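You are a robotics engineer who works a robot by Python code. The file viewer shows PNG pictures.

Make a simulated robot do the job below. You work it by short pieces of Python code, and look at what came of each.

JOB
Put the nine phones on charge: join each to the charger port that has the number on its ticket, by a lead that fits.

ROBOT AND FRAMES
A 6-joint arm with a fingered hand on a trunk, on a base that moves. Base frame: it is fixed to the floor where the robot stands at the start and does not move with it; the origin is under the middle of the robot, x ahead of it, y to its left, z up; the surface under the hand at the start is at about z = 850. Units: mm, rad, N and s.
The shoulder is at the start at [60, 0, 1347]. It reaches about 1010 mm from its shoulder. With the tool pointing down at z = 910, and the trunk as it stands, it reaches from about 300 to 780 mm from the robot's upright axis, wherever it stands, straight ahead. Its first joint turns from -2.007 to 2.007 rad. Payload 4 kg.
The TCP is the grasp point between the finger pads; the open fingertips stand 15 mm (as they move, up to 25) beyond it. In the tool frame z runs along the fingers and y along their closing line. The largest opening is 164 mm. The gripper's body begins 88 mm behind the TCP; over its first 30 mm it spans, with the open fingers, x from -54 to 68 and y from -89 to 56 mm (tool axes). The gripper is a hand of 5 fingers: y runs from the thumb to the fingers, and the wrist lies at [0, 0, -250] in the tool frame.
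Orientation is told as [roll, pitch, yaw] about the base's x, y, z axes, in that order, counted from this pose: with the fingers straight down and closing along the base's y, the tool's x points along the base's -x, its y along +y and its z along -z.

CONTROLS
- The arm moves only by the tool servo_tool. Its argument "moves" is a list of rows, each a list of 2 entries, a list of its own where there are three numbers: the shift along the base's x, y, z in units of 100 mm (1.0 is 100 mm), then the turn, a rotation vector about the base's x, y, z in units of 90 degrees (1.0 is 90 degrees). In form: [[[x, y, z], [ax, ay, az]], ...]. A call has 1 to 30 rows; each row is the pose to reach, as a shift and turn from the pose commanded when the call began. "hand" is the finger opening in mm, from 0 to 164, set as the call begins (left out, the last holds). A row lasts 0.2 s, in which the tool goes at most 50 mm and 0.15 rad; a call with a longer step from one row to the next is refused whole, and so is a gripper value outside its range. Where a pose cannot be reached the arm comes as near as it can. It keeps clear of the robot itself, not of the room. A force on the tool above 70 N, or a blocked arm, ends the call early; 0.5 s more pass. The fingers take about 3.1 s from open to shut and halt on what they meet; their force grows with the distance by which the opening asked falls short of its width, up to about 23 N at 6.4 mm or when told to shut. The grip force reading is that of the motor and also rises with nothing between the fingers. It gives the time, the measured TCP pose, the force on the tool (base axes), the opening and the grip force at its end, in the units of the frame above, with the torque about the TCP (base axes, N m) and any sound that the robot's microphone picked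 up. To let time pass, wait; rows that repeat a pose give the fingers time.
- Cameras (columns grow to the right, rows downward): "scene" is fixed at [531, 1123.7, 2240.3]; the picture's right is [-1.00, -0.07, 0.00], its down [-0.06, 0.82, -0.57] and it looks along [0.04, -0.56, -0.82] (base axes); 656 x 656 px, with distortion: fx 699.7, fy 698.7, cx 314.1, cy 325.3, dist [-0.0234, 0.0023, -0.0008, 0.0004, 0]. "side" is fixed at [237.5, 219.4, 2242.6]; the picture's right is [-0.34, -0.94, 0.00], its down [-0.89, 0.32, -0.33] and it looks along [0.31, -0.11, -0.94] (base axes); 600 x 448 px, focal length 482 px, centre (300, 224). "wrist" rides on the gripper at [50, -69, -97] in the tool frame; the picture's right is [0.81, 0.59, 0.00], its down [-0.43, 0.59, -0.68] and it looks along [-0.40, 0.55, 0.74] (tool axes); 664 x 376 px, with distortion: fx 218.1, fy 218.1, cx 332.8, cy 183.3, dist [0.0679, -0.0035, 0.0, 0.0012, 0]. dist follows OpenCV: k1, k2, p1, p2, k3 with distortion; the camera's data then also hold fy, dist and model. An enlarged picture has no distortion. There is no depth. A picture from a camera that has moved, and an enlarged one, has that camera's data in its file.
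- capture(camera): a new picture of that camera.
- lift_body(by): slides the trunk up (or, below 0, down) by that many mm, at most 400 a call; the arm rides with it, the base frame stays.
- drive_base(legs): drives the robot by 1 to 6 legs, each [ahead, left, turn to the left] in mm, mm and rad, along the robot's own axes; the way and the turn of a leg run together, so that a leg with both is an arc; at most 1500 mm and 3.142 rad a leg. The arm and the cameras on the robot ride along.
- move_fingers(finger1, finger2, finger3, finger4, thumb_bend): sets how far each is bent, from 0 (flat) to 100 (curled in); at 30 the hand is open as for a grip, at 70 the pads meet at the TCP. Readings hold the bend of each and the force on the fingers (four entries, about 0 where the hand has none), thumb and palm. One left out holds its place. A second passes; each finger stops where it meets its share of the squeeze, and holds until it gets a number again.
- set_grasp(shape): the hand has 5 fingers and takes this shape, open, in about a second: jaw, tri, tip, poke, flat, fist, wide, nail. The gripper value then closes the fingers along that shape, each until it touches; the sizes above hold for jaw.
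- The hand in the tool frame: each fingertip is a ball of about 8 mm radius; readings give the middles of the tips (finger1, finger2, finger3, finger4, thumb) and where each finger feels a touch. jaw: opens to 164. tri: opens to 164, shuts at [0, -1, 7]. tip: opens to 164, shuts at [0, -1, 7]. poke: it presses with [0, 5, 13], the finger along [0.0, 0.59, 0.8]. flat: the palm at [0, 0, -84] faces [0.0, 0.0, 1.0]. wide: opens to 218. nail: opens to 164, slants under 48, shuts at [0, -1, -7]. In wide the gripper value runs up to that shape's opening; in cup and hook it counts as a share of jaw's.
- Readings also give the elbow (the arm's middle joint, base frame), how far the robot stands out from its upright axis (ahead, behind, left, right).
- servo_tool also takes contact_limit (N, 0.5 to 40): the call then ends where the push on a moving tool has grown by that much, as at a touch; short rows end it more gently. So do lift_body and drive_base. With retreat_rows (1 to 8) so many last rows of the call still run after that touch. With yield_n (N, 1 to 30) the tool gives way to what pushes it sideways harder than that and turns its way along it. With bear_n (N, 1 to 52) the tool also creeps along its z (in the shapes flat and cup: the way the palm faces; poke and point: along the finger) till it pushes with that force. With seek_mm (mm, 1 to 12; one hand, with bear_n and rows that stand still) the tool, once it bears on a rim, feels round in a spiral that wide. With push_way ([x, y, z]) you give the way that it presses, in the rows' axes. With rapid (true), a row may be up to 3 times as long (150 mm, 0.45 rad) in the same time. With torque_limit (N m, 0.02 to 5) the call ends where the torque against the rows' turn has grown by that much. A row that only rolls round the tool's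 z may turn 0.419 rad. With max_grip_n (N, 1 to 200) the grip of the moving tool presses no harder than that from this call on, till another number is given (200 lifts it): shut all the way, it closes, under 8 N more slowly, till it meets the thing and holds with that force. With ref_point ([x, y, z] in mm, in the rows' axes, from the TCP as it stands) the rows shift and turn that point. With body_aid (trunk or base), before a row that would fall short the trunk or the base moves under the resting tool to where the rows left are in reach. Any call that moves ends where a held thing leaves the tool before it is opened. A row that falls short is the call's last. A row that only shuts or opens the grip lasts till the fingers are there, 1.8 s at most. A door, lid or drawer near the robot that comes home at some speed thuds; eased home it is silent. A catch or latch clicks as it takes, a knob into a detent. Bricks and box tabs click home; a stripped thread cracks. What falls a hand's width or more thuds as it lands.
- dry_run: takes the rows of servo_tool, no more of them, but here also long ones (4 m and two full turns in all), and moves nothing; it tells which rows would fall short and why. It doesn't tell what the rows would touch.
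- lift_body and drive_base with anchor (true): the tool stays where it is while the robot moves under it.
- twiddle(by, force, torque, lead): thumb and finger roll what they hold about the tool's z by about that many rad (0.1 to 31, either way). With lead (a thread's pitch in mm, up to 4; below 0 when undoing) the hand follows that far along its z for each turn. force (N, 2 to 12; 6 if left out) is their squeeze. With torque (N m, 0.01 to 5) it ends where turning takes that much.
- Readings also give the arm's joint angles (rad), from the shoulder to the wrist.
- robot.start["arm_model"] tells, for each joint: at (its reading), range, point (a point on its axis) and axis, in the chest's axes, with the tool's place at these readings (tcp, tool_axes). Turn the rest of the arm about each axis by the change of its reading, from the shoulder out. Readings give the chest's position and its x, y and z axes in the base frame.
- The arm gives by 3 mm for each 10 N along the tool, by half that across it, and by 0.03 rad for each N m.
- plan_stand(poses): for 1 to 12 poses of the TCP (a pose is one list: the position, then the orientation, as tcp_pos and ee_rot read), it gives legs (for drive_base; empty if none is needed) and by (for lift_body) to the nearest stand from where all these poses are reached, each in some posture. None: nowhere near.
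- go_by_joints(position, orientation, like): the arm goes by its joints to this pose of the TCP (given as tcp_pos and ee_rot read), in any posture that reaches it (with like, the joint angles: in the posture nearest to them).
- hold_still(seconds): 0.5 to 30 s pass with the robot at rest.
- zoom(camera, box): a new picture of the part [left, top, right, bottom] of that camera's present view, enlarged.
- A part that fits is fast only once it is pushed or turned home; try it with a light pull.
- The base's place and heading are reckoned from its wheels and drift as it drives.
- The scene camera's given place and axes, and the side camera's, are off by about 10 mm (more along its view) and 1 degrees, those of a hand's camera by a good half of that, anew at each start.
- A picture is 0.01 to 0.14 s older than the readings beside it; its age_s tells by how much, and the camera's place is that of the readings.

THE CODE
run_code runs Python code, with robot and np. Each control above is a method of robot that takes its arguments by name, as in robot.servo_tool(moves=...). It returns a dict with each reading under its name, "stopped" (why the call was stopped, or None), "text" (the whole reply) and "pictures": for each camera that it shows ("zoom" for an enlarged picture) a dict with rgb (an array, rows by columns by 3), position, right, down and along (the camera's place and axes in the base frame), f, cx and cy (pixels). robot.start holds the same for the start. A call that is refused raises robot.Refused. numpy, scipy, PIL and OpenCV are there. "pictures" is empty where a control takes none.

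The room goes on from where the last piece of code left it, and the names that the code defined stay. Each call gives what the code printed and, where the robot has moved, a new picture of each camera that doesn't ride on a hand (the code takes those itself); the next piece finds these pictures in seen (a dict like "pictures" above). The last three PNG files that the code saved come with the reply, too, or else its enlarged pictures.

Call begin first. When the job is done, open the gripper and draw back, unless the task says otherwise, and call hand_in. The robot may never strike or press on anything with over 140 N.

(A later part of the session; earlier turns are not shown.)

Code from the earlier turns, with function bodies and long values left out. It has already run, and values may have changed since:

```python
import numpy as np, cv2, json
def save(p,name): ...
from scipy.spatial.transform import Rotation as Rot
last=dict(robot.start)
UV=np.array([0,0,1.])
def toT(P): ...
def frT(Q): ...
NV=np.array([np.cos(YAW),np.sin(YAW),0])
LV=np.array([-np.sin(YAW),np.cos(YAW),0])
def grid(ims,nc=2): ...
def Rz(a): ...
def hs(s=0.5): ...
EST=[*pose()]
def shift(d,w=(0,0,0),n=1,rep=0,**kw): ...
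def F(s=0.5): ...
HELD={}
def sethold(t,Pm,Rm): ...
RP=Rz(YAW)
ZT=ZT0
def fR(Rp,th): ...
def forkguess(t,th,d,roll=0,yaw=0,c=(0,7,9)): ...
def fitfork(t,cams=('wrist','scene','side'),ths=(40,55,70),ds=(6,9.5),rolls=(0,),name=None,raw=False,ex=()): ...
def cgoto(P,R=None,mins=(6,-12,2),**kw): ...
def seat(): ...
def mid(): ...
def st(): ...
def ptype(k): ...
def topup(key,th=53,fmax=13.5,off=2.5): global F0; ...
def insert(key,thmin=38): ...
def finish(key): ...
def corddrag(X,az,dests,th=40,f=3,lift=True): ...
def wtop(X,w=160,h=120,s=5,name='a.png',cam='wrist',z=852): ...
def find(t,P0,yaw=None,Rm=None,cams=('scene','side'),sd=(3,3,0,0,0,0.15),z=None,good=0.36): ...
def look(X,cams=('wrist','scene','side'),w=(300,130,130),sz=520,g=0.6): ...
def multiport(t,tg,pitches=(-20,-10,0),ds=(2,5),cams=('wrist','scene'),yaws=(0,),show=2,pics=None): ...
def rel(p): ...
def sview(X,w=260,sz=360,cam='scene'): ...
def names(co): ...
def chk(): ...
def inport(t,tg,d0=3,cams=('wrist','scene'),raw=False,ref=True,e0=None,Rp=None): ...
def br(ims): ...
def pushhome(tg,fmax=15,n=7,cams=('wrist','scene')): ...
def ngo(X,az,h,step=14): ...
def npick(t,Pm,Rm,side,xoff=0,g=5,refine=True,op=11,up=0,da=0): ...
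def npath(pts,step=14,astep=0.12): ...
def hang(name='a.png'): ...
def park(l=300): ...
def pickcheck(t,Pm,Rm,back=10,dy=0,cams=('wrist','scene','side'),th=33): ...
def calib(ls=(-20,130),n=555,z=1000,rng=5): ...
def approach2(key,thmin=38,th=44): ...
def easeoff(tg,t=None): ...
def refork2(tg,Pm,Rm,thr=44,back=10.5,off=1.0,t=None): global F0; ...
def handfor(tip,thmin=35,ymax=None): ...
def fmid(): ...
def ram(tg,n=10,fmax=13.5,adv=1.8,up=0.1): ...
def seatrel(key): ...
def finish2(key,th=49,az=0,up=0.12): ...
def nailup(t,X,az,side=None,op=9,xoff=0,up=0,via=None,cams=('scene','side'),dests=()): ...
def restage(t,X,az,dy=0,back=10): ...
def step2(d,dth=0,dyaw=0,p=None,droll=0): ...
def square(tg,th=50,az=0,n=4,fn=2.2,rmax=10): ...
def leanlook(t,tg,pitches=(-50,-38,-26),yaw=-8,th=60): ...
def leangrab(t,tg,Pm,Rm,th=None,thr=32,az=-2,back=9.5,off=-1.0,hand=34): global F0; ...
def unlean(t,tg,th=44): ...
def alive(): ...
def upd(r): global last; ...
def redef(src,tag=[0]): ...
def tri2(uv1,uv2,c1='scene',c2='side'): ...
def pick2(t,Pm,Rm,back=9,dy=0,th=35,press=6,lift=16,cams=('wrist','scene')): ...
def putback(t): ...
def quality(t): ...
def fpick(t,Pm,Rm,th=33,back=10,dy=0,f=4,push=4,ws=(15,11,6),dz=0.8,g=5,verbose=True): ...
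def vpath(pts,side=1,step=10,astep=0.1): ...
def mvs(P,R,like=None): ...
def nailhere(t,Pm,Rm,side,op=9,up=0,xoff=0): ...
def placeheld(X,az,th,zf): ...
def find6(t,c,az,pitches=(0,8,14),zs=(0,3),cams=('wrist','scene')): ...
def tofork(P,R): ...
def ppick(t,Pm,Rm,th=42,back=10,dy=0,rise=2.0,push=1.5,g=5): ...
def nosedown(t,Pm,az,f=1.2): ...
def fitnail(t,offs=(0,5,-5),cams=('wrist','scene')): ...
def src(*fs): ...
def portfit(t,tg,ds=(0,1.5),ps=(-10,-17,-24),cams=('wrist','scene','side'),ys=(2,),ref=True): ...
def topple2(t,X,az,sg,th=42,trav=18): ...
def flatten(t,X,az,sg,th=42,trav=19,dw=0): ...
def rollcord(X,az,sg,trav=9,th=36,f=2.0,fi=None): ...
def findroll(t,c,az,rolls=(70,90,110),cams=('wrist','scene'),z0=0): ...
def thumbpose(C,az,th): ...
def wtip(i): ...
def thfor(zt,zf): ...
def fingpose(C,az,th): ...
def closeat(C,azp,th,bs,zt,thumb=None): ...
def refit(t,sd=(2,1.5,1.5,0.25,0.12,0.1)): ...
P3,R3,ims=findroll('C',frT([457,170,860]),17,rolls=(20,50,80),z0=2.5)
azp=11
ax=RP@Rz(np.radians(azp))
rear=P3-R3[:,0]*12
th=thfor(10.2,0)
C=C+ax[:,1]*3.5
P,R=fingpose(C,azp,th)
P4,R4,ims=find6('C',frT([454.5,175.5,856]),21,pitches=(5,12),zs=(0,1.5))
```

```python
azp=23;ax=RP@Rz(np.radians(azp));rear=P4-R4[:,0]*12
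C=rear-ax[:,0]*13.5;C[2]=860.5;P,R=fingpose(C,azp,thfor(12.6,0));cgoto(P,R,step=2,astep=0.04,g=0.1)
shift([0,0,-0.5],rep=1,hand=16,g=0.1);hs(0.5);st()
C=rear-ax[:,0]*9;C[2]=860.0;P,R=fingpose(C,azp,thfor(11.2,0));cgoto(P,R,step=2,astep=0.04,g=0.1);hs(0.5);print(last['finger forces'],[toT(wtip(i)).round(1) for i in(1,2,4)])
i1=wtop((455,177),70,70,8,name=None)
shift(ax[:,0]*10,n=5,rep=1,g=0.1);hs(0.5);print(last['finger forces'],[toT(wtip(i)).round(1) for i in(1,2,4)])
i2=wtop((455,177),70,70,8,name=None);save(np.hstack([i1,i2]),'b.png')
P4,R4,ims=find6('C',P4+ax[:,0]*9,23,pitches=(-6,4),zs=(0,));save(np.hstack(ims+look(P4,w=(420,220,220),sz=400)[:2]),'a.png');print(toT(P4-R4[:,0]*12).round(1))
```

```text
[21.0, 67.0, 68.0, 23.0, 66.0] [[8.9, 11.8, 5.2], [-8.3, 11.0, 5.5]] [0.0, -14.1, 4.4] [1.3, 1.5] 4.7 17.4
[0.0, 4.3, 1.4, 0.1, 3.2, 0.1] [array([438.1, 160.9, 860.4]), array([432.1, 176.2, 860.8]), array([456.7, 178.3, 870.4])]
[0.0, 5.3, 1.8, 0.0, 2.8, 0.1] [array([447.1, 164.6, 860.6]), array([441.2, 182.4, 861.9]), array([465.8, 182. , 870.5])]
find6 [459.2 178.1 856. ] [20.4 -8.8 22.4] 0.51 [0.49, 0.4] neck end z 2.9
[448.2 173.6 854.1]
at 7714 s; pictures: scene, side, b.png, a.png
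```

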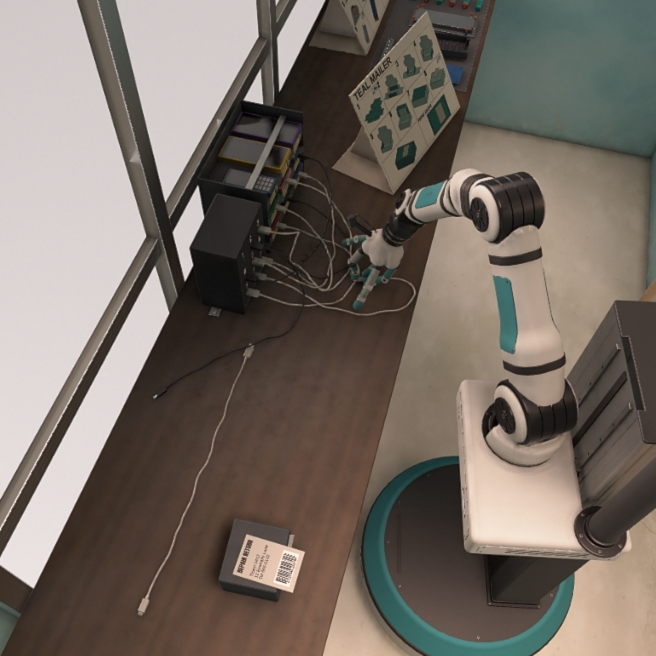

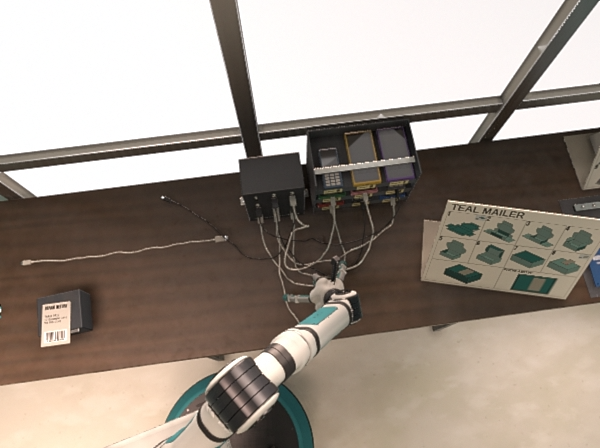

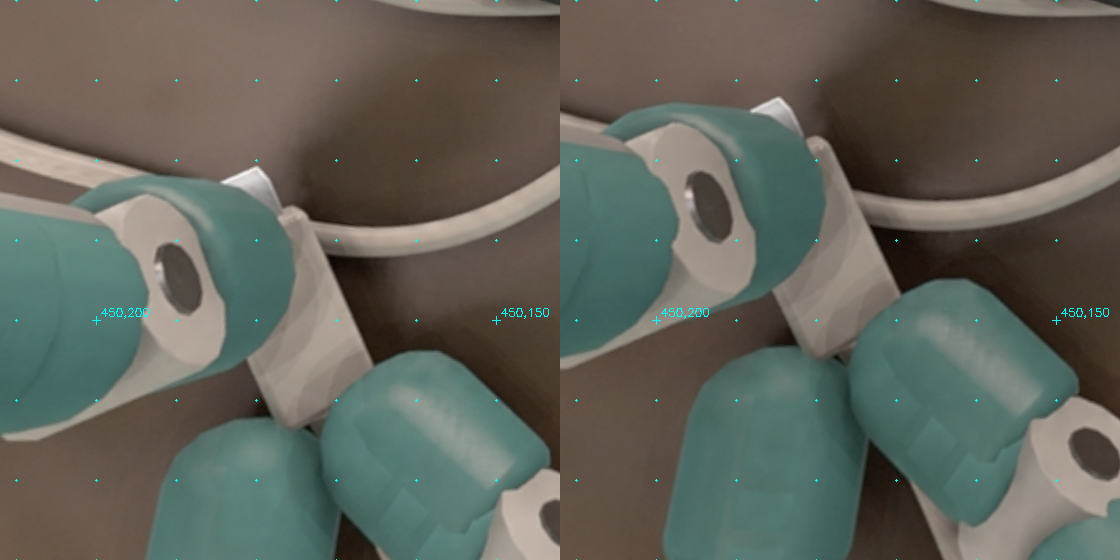

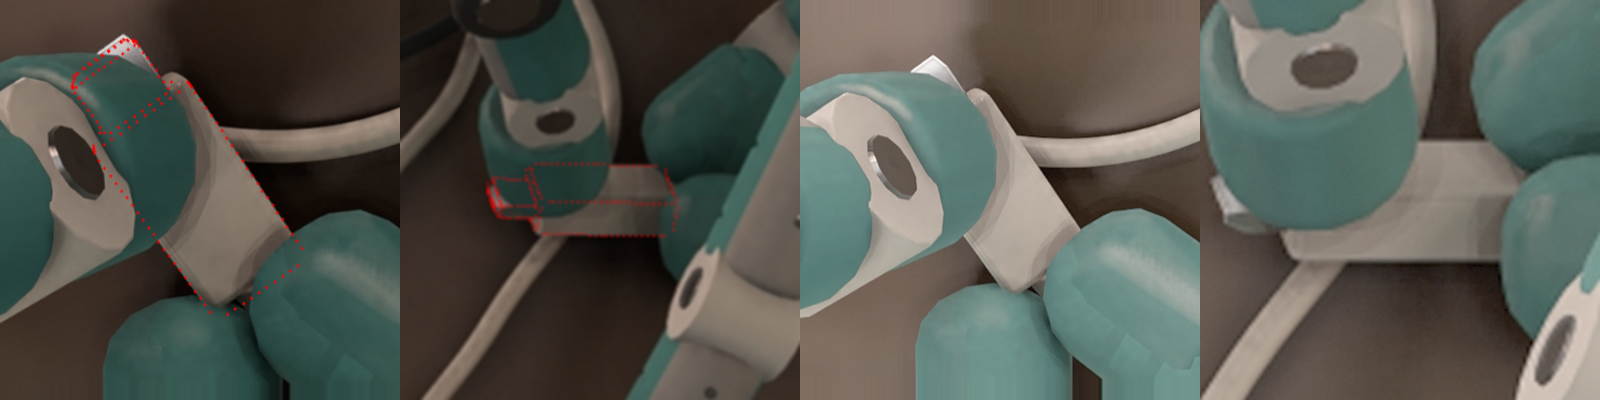

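```python
shift(ax[:,0]*12,n=6,rep=1,g=0.1);hs(0.5);print(last['finger forces'],[toT(wtip(i)).round(1) for i in(1,2,4)])
i1=wtop((466,180),70,70,8,name=None)
shift(-ax[:,0]*2+[0,0,0.3],n=1,rep=1,hand=22,g=0.1);hs(0.5);st()
P4,R4,ims=find6('C',P4+ax[:,0]*12,23,pitches=(-6,6),zs=(0,2));rear=P4-R4[:,0]*12;print(toT(rear).round(1),last['finger forces'],[toT(wtip(i)).round(1) for i in(1,2,4)])
i2=wtop((466,180),70,70,8,name=None);save(np.hstack([i1,i2]),'b.png')
save(np.hstack(ims+look(P4,w=(420,220,220),sz=400)[:2]),'a.png')
```

```text
[0.0, 4.6, 1.7, 0.0, 2.7, 0.0] [array([458.1, 169.3, 860.6]), array([452.2, 187.1, 862. ]), array([476.8, 186.7, 870.6])]
    [0.0, 65.0, 65.0, 0.0, 65.0] [[11.3, 15.8, 5.8], [-10.3, 14.9, 6.5]] [-0.5, -19.3, 7.0] [1.6, 1.5] 0.0 21.6
find6 [468.3 183.4 856.9] [14.7 -6.9 22.9] 0.43 [0.43, 0.43, 0.42, 0.42] neck end z 4.5
[457.3 178.7 855.5] [0.0, 1.6, 1.5, 0.1, 0.0, 0.0] [array([453.9, 164.5, 858.5]), array([446.4, 184.8, 858.2]), array([479.1, 188.2, 871.7])]
at 7717 s; pictures: scene, side, b.png, a.png
```

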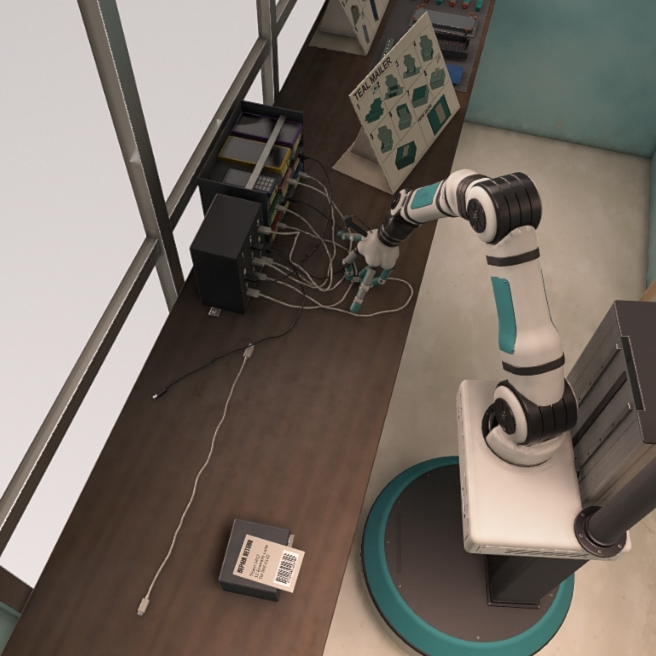

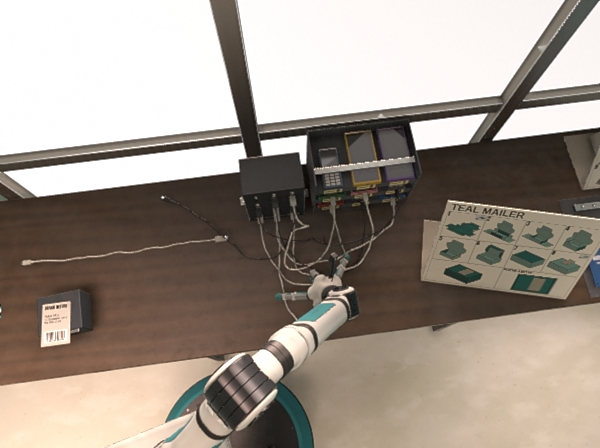

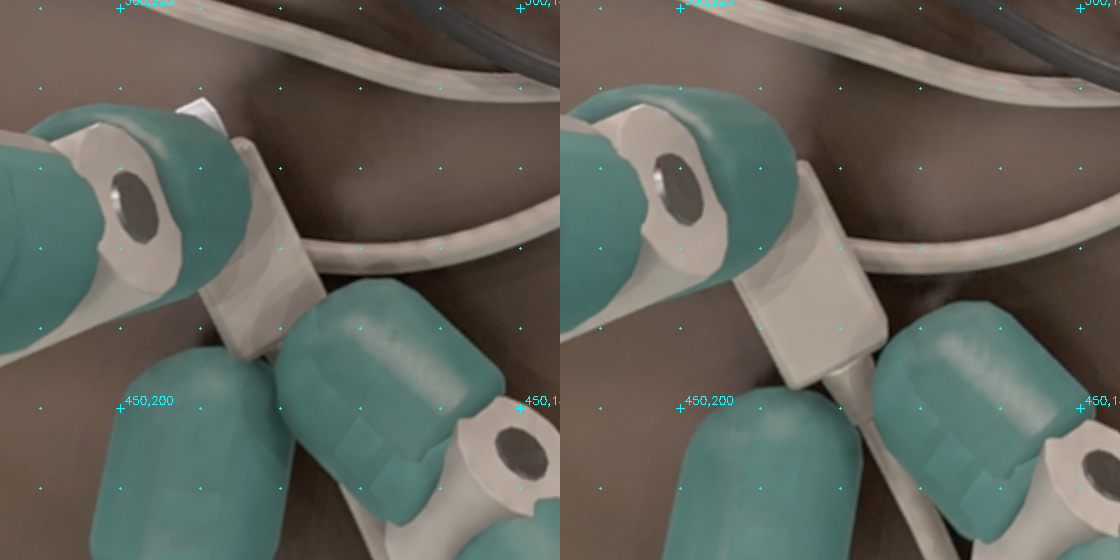

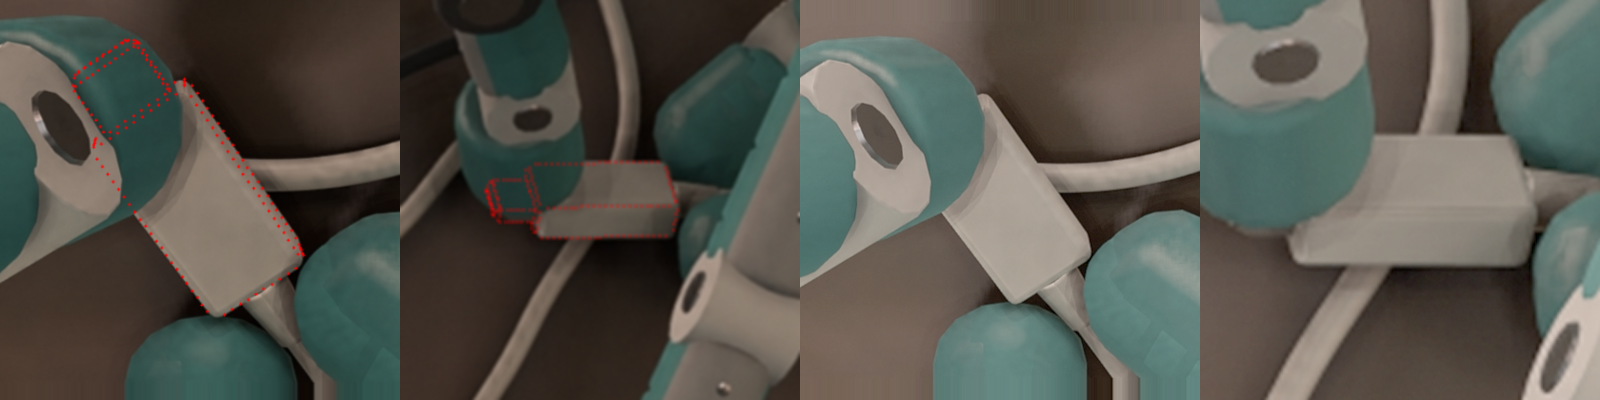

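```python
azp=23;ax=RP@Rz(np.radians(azp))
C=rear-ax[:,0]*10.5;C[2]=859.6;P,R=fingpose(C,azp,thfor(9.2,0));cgoto(P,R,step=2,astep=0.03,g=0.1);hs(0.5);print(last['finger forces'],[toT(wtip(i)).round(1) for i in(1,2,4)]);st()
P4,R4,ims=find6('C',P4,23,pitches=(0,8),zs=(0,));rear=P4-R4[:,0]*12;print(toT(rear).round(1))
save(np.hstack(ims+look(P4,w=(420,220,220),sz=400)[:2]),'a.png');wtop((466,180),70,70,8,name='b.png');
```

```text
[0.0, 1.3, 1.9, 0.0, 0.1, 0.1] [array([451.8, 163.6, 859. ]), array([442.6, 185.1, 858.5]), array([478.3, 188.2, 868.8])]
    [0.0, 64.0, 64.0, 0.0, 65.0] [[11.8, 16.1, 6.7], [-11.6, 16.3, 7.1]] [-0.5, -19.3, 7.0] [1.3, 1.9] 0.0 21.8
find6 [464.9 181.9 855.6] [ 8.8 -7.4 26.4] 0.54 [0.51, 0.43] neck end z 3.1
[454.3 176.6 854.1]
at 7721 s; pictures: scene, side, a.png, b.png
```

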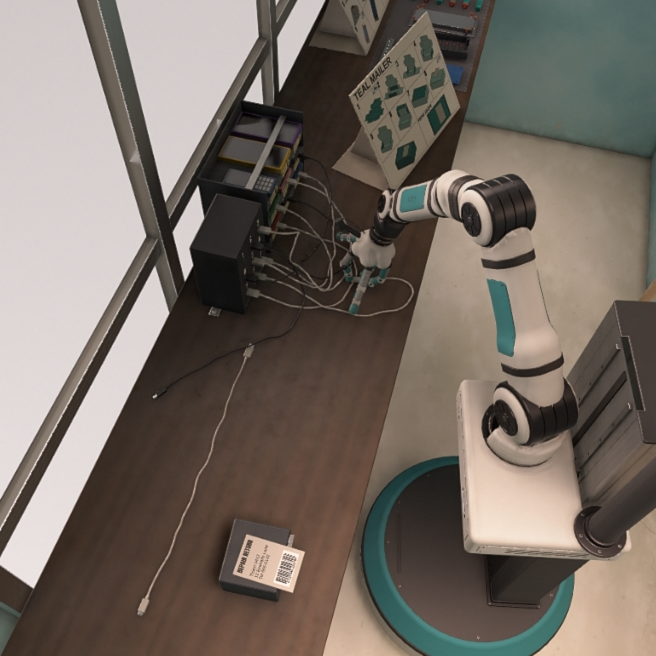

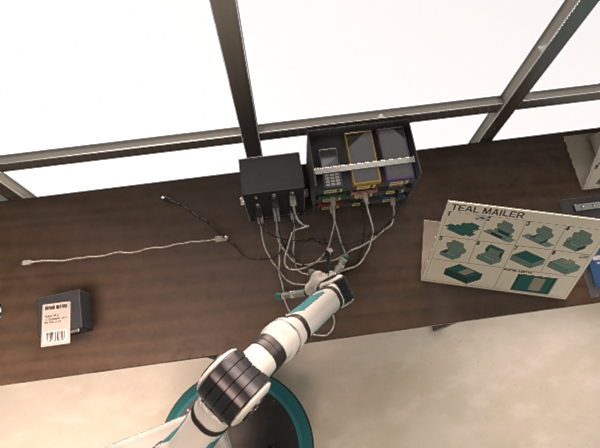

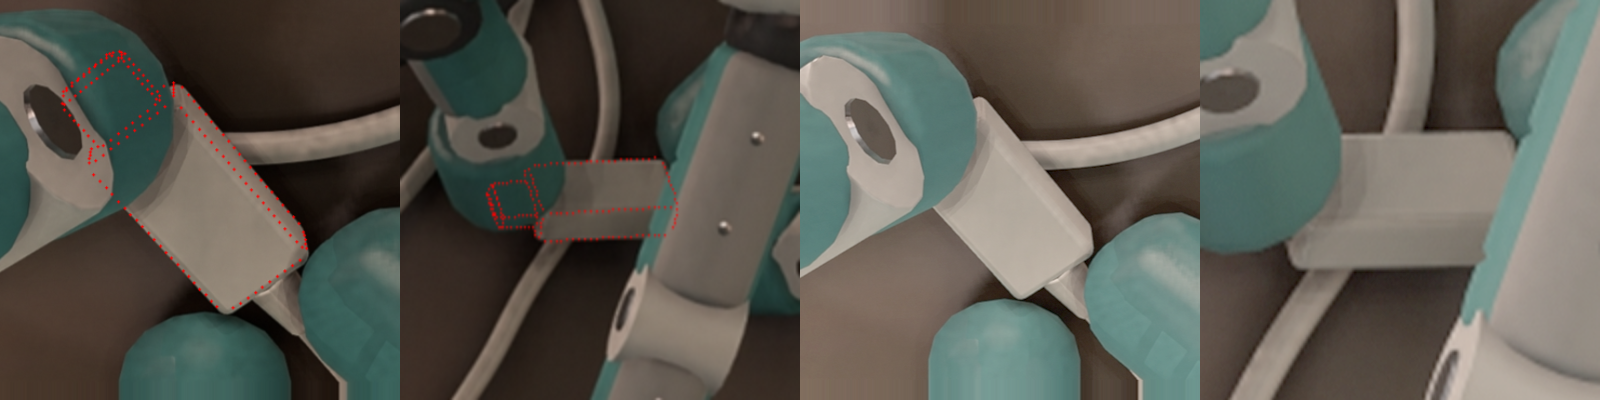

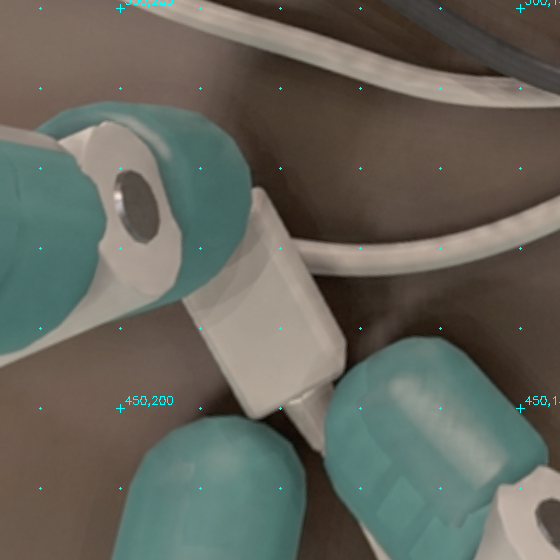

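```python
azp=26;ax=RP@Rz(np.radians(azp))
C=rear-ax[:,0]*9;C[2]=860.2;P,R=fingpose(C,azp,thfor(12.6,0));cgoto(P,R,step=2,astep=0.04,g=0.1)
shift([0,0,0],rep=1,hand=18.5,max_grip_n=2,g=0.1);hs(0.5);st()
C=rear+ax[:,0]*4;C[2]=860.0;P,R=fingpose(C,azp,thfor(12.3,0));cgoto(P,R,step=2,astep=0.04,g=0.1);hs(0.5);print(last['finger forces'],[toT(wtip(i)).round(1) for i in(1,2,4)])
P4,R4,ims=find6('C',P4+ax[:,0]*11,26,pitches=(-5,4),zs=(0,));rear=P4-R4[:,0]*12;print(toT(rear).round(1))
save(np.hstack(ims+look(P4,w=(420,220,220),sz=400)[:2]),'a.png');wtop((470,183),70,70,8,name='b.png');
```

```text
[11.0, 66.0, 66.0, 10.0, 65.0] [[11.0, 13.0, 6.3], [-10.3, 14.2, 6.6]] [-0.7, -16.4, 5.5] [0.1, 0.2] 1.2 18.8
[0.1, 0.3, 0.1, 0.1, 0.1, 0.0] [array([462.4, 170.5, 859.6]), array([453. , 187.5, 859.7]), array([482.3, 191.1, 872.3])]
find6 [473.6 189.1 856.8] [ 8.  -5.1 28.2] 0.42 [0.39, 0.37] neck end z 5.0
[463.1 183.5 855.7]
at 7726 s; pictures: scene, side, a.png, b.png
```

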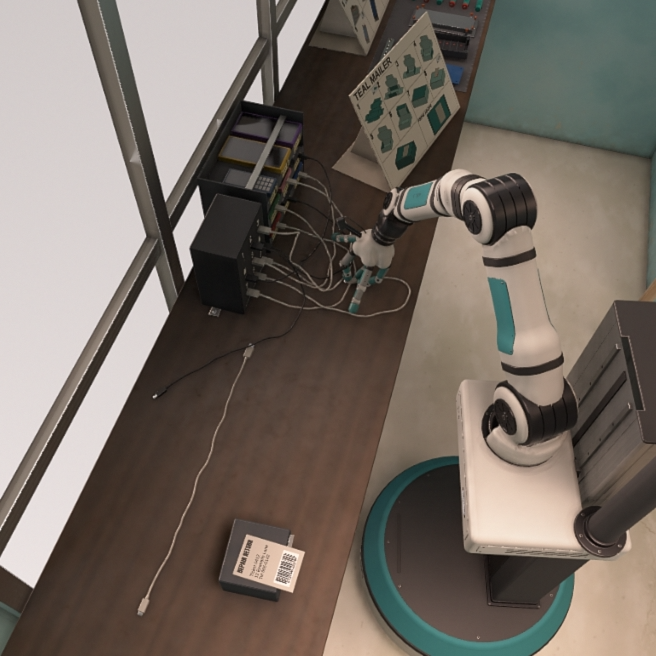

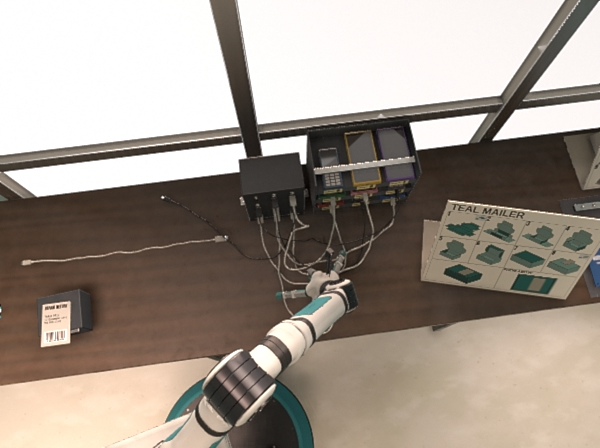

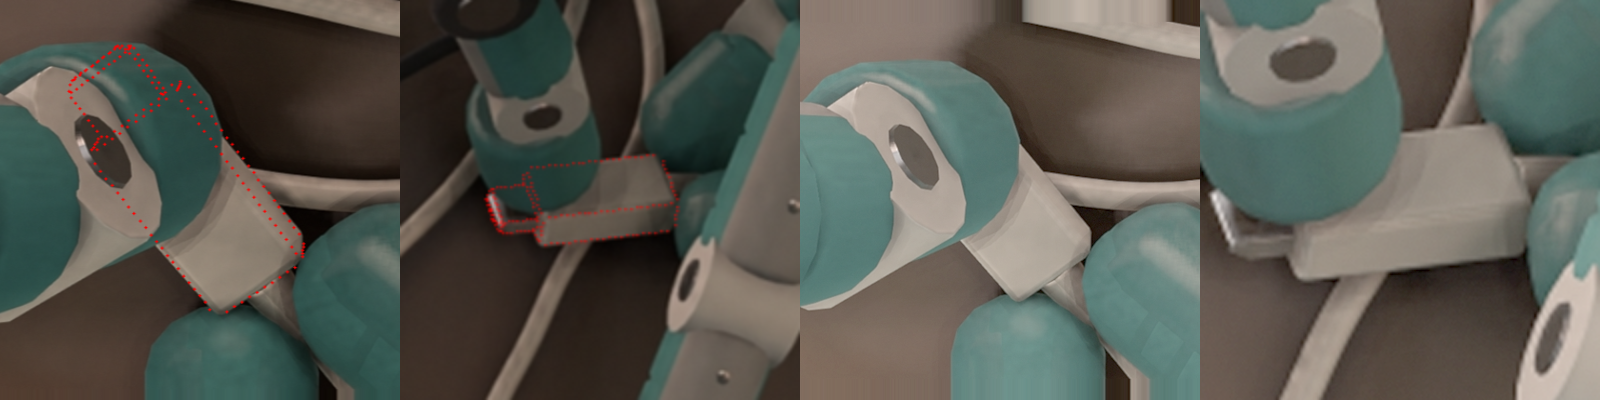

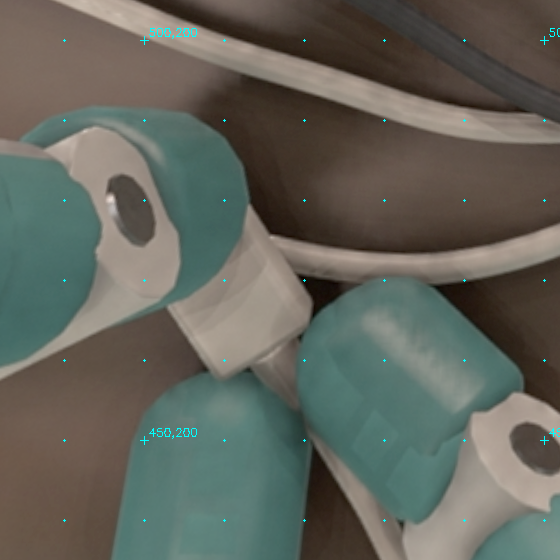

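```python
azp=29;ax=RP@Rz(np.radians(azp))
C=rear-ax[:,0]*8.8;C[2]=860.0;P,R=fingpose(C,azp,thfor(12.0,0));cgoto(P,R,step=2,astep=0.03,g=0.1)
P,R=fingpose(C,azp,thfor(9.2,0));cgoto(P,R,step=2,astep=0.02,g=0.1);hs(0.5);print(last['finger forces'],[toT(wtip(i)).round(1) for i in(1,2,4)]);st()
P4,R4,ims=find6('C',P4,28,pitches=(-3,7),zs=(0,));rear=P4-R4[:,0]*12;print(toT(rear).round(1))
save(np.hstack(ims+look(P4,w=(420,220,220),sz=400)[:2]),'a.png');wtop((470,183),70,70,8,name='b.png');
```

```text
STOP stopped in row 3: the held thing left the tool; the commanded pose is now the measured one
[0.0, 0.2, 0.1, 0.0, 0.1, 0.1] [array([459.8, 171.1, 860.1]), array([450.7, 189.1, 860.4]), array([482.2, 194.3, 869.3])]
    [0.0, 66.0, 66.0, 0.0, 65.0] [[9.2, 14.3, 6.4], [-11.0, 13.5, 6.2]] [-0.2, -17.9, 5.7] [0.2, 0.1] 0.0 20.8
find6 [473.5 190.7 856.9] [ 7.5  1.3 28.8] 0.41 [0.42, 0.42] neck end z 7.3
[463.  185.  857.1]
at 7730 s; pictures: scene, side, a.png, b.png
```

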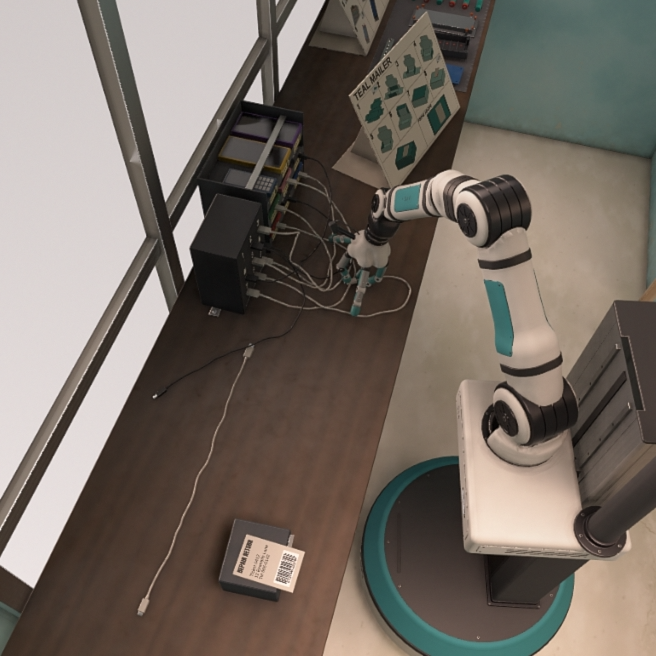

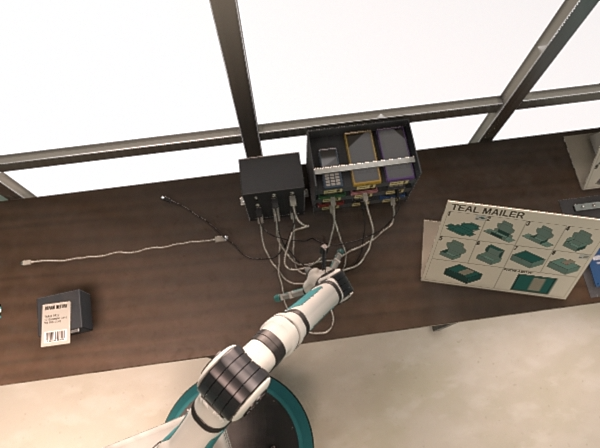

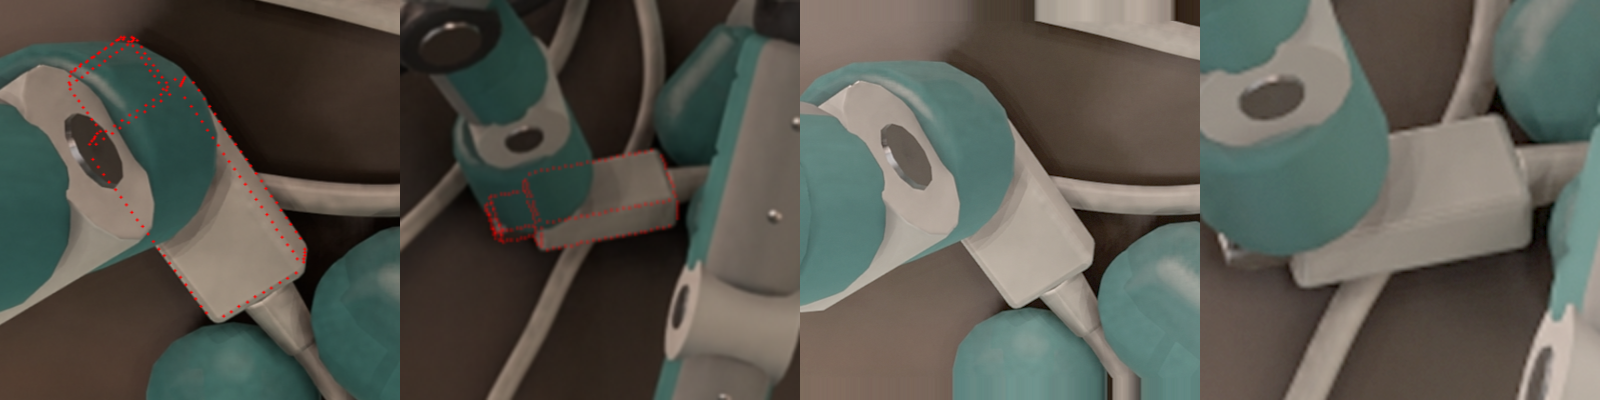

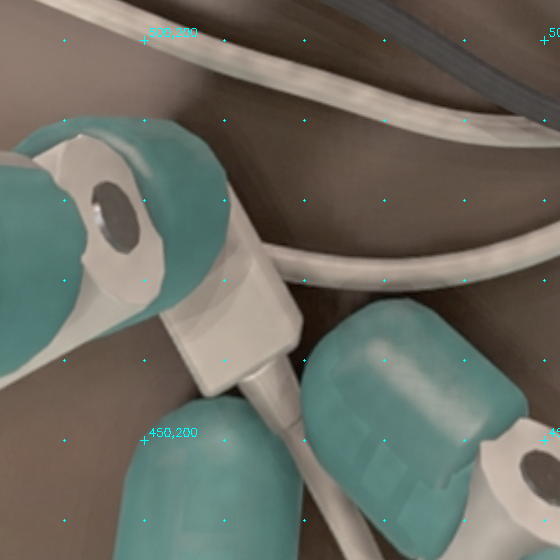

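```python
def gp(C,azp,u,astep=0.025):
    for k in range(3):
        P,R=fingpose(C,azp,thfor(u,0));r=cgoto(P,R,step=2,astep=astep,g=0.1)
        if not (r and r.get('stopped')): break
    hs(0.5);print(last['finger forces'][:5],last['grip_width'],last['finger_force'],[toT(wtip(i)).round(1) for i in(1,2,4)])
C=rear-ax[:,0]*9.5;C[2]=859.9;gp(C,azp,8.0)
shift(-ax[:,0]*1.2+[0,0,0],rep=1,hand=15.3,max_grip_n=2,g=0.1);hs(0.5);st()
C=rear-ax[:,0]*8.3;C[2]=859.7;gp(C,azp,8.7)
i1=look(P4,w=(420,220,220),sz=400)[:2]
shift(-ax[:,0]*1.0+[0,0,0],rep=1,hand=12,max_grip_n=2,g=0.1);hs(0.5);st();print(last.get('touch'))
P4,R4,ims=find6('C',P4,28,pitches=(0,7),zs=(0,));rear=P4-R4[:,0]*12;print(toT(rear).round(1),[toT(wtip(i)).round(1) for i in(1,2,4)])
save(grid(i1+ims+look(P4,w=(420,220,220),sz=400)[:2],2),'a.png')
```

```text
[0.0, 1.7, 0.3, 0.0, 0.7] 16.5 0.2 [array([460., 172., 859.]), array([451. , 189.7, 859.6]), array([481.4, 195. , 865.8])]
    [12.0, 66.0, 66.0, 12.0, 66.0] [[9.8, 13.5, 5.8], [-9.3, 13.6, 6.0]] [0.4, -15.7, 6.2] [0.5, 0.7] 1.8 18.5
[0.1, 0.7, 1.1, 0.1, 1.5] 18.5 2.4 [array([460.4, 172.3, 859.8]), array([451.4, 189.8, 859.3]), array([480.3, 194.1, 868.3])]
    [12.0, 66.0, 67.0, 12.0, 66.0] [[9.8, 13.5, 5.8], [-9.9, 13.1, 6.4]] [0.4, -15.7, 6.2] [0.6, 0.8] 2.1 18.5
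[None, [4.4, 9.4, 7.0], [-3.7, 8.3, 6.6], None, [2.1, -16.1, 13.7]]
find6 [471.3 190.3 857.8] [ 3.8  3.2 29.3] 0.45 [0.44, 0.44] neck end z 8.9
[460.8 184.4 858.4] [array([459.7, 171.8, 859.9]), array([450.6, 189.3, 859.4]), array([479.6, 193.5, 868.4])]
at 7736 s; pictures: scene, side, a.png
```

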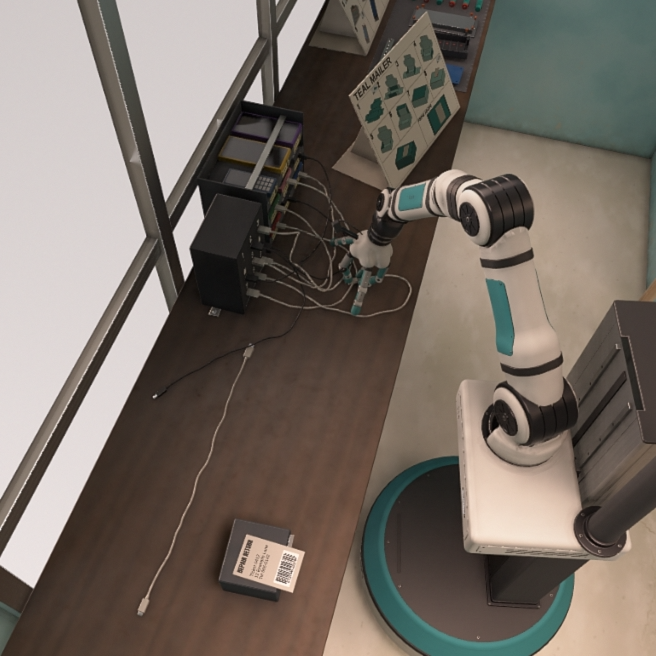

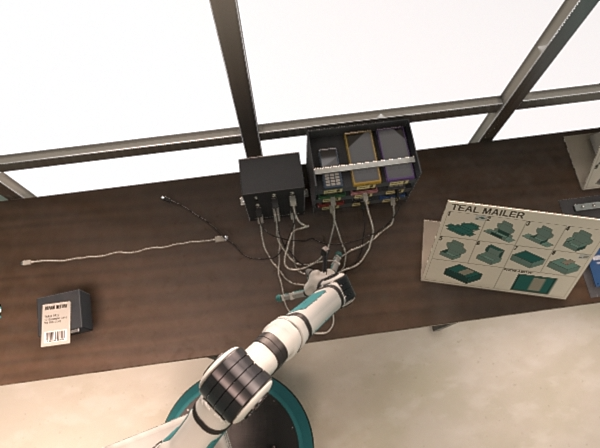

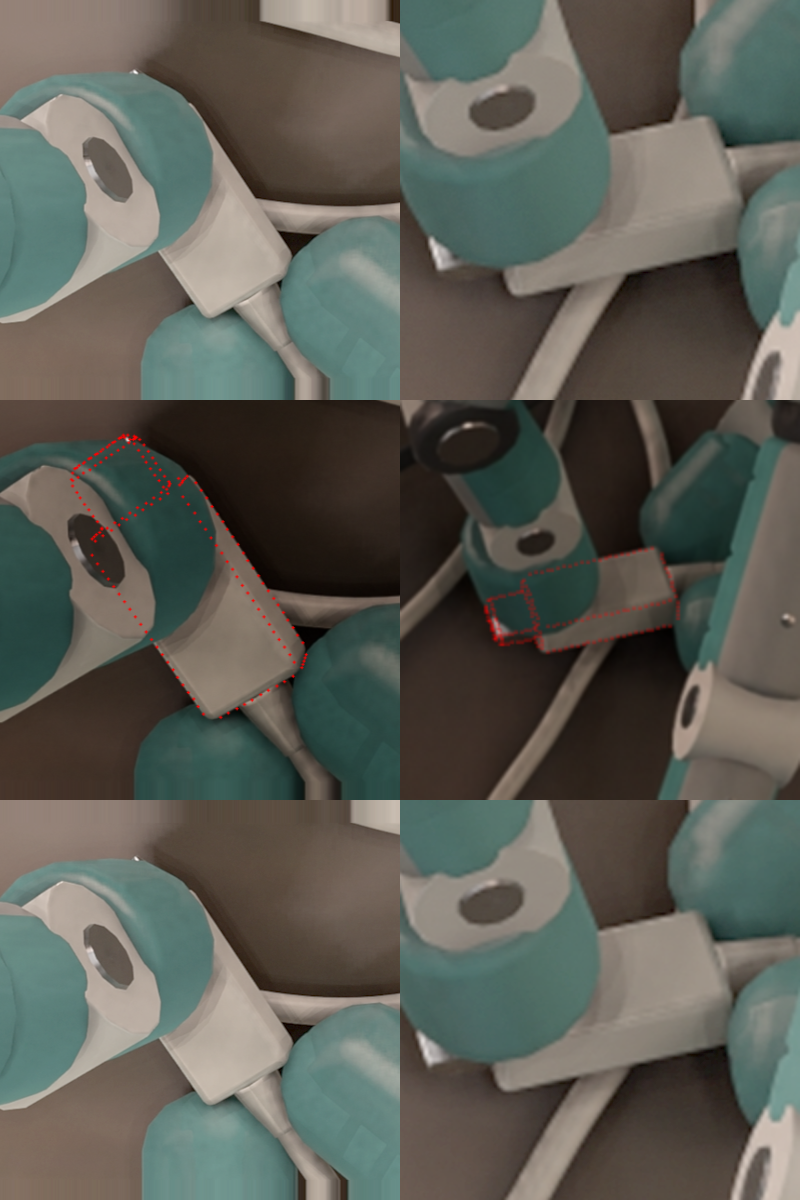

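```python
C=EST[0]+EST[1]@(fmid()*[0,1,1]);m0=fmid()*[0,1,1]
def rotabout(m,azp,th,C,astep=0.04):
    for k in range(3):
        R=fR(RP@Rz(np.radians(azp)),th);r=cgoto(C-R@m,R,step=2,astep=astep,g=0.1)
        if not (r and r.get('stopped')): break
rotabout(m0,azp,28,C-[0,0,0.6]);hs(0.5);st();print([toT(wtip(i)).round(1) for i in(1,2,4)])
m0=fmid()*[0,1,1];C=EST[0]+EST[1]@m0;C[2]=min(C[2],860.0)
rotabout(m0,azp,38,C,astep=0.06);st()
shift([0,0,-0.8],rep=1,hand=6,max_grip_n=5,g=0.1);hs(0.5);st();print(last.get('touch'),[toT(wtip(i)).round(1) for i in(1,2,4)])
sethold('C',P4+ax[:,0]*4,R4)
shift([0,0,14],n=3,rep=1);hs(0.5);st();print(last.get('touch'))
ims=fitfork('C',cams=('wrist','scene'),ths=(32,44),ds=(9.5,),rolls=(0,));print(quality('C'));save(grid(br(ims)),'a.png')
```

```text
[12.0, 67.0, 67.0, 12.0, 66.0] [[9.8, 13.5, 5.8], [-9.9, 13.1, 6.4]] [0.4, -15.7, 6.2] [0.6, 0.8] 1.8 18.5
[array([459.7, 171.6, 859.4]), array([450.7, 189.1, 859. ]), array([477.8, 192.5, 872.7])]
    [12.0, 67.0, 67.0, 12.0, 66.0] [[9.5, 12.6, 6.2], [-9.9, 13.1, 6.4]] [0.4, -15.7, 6.2] [0.5, 0.7] 1.4 18.5
    [23.0, 67.0, 67.0, 22.0, 66.0] [[8.6, 12.2, 5.4], [-9.1, 12.0, 6.1]] [0.4, -15.7, 6.2] [2.3, 2.1] 4.7 16.2
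[None, [4.9, 8.0, 7.8], [-4.9, 9.1, 7.3], None, [-0.5, -15.6, 15.2]] [array([459.8, 173.2, 859.8]), array([451.7, 189. , 859.4]), array([475.5, 191.3, 876.3])]
    [23.0, 67.0, 67.0, 22.0, 66.0] [[8.6, 12.2, 5.4], [-9.1, 12.0, 6.1]] [0.4, -15.7, 6.2] [2.3, 2.0] 5.4 16.2
[None, [4.7, 8.5, 7.9], [-4.1, 9.2, 7.4], None, [-0.5, -15.8, 15.0]]
[0.16, 0.11]
held [ -1.3 -10.3  17.1] rear [-1.   0.9 12.8] theta 21.0 rel rpy [-1.1  0.   1.1] world [ -1.4 -16.7  30.2] 0.18
   fingers behind face 13.0, above axis 2.5, side 0.6 [2.3, 2.0]
False
at 7742 s; pictures: scene, side, a.png
```

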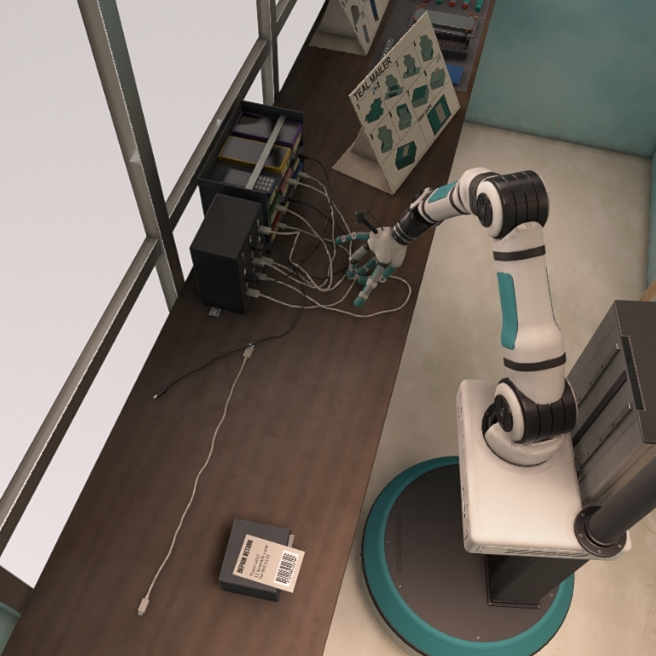

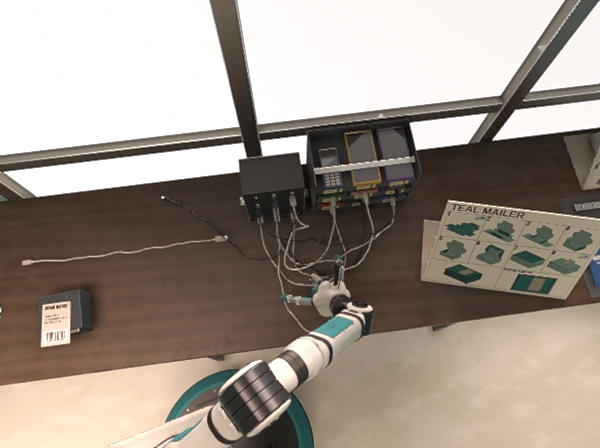

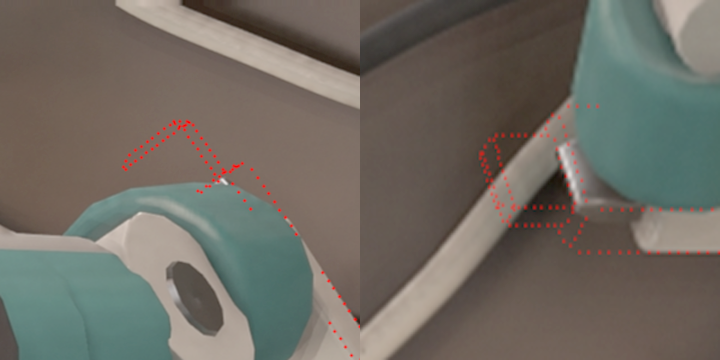

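```python
print(last['finger forces'])
ims=fitfork('C',cams=('wrist','scene','side'),ths=(12,20),ds=(1,4),rolls=(0,));seat();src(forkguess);save(grid(br(ims)),'a.png')
wtop((470,175),90,80,8,name='b.png');
```

```text
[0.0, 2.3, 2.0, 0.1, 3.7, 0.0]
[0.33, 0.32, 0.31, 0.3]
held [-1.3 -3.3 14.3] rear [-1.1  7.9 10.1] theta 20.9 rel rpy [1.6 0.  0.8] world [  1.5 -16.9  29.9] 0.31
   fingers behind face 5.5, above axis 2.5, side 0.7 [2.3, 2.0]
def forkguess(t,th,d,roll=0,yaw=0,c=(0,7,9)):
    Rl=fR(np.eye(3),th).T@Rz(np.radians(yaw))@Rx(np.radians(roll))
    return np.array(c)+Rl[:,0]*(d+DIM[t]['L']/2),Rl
at 7742 s; pictures: a.png, b.png
```

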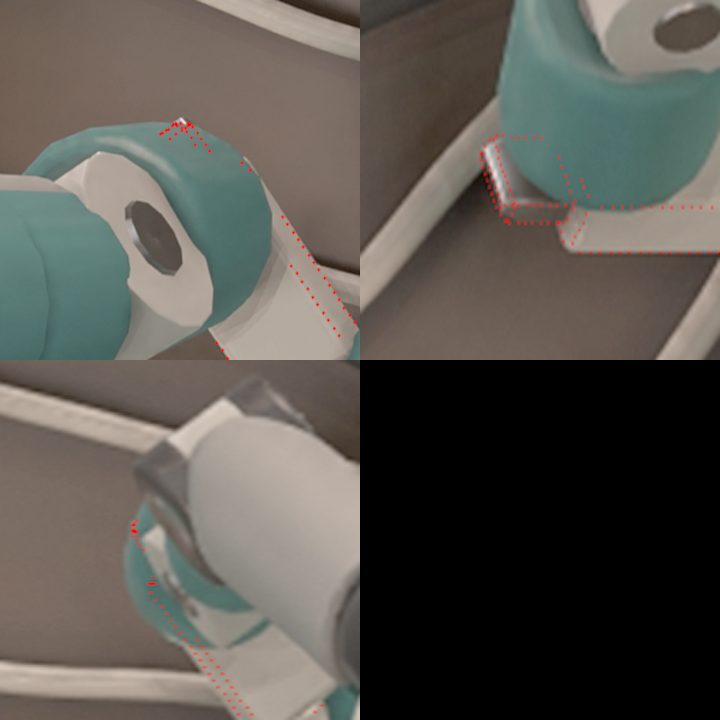

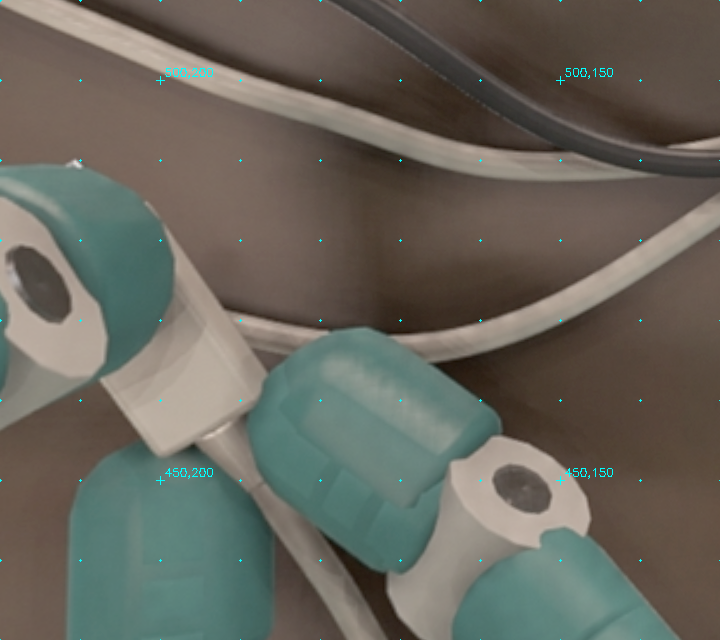

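```python
azp=12;Rp_=RP@Rot.from_euler('xyz',[0,8,azp],degrees=True).as_matrix();ax=RP@Rz(np.radians(azp))
rear=frT([460.6,168.8,ZT+8.3]);Pc=rear+Rp_[:,0]*12
R=Rp_@HELD['R'].T;P=Pc-R@HELD['P']
shift([0,0,0],rep=0,max_grip_n=4)
r=cgoto(P+[0,0,10],R,step=4,astep=0.05,g=0.2);st()
r=cgoto(P+[0,0,1.5],R,step=3,g=0.1);F0=F(0.5)
for k in range(5):
    Fm=F(0.5)-F0
    if Fm[2]>0.7: break
    shift([0,0,-0.7],rep=1,g=0.1)
print(Fm.round(1),last['finger forces'],[toT(wtip(i)).round(1) for i in(1,2,4)])
r=upd(robot.move_fingers(finger2=63.5,finger3=63.5));hs(0.5);st();print(last['finger forces'],[toT(wtip(i)).round(1) for i in(1,2,4)]);HELD.clear()
P4,R4,ims=find6('C',Pc,azp,pitches=(3,10),zs=(0,));rear=P4-R4[:,0]*12;print(toT(rear).round(1))
save(np.hstack(ims+look(P4,w=(420,220,220),sz=400)[:2]),'a.png');wtop((466,170),70,70,8,name='b.png');
```

```text
[20.0, 67.0, 67.0, 20.0, 66.0] [[8.6, 12.2, 5.4], [-9.1, 12.0, 6.1]] [0.4, -15.7, 6.2] [1.8, 2.0] 4.1 16.1
[ 0.1 -0.1  0. ] [0.0, 2.1, 2.0, 0.0, 3.3, 0.1] [array([457. , 158.5, 860.4]), array([453.8, 175.9, 859.3]), array([482.1, 172.2, 865.7])]
    [20.0, 64.0, 65.0, 20.0, 66.0] [[12.4, 16.1, 6.5], [-11.2, 16.0, 6.3]] [0.4, -15.7, 6.2] [0.1, 1.0] 0.3 83.2
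[0.1, 0.1, 1.0, 0.0, 0.1, 0.1] [array([454.3, 154. , 858.6]), array([449.6, 177.1, 858.1]), array([482.1, 172.2, 865.7])]
find6 [472.4 170.8 855. ] [14.9 17.3 15. ] 0.42 [0.42, 0.41] neck end z 10.9
[461.3 167.9 858.5]
at 7753 s; pictures: scene, side, a.png, b.png
```

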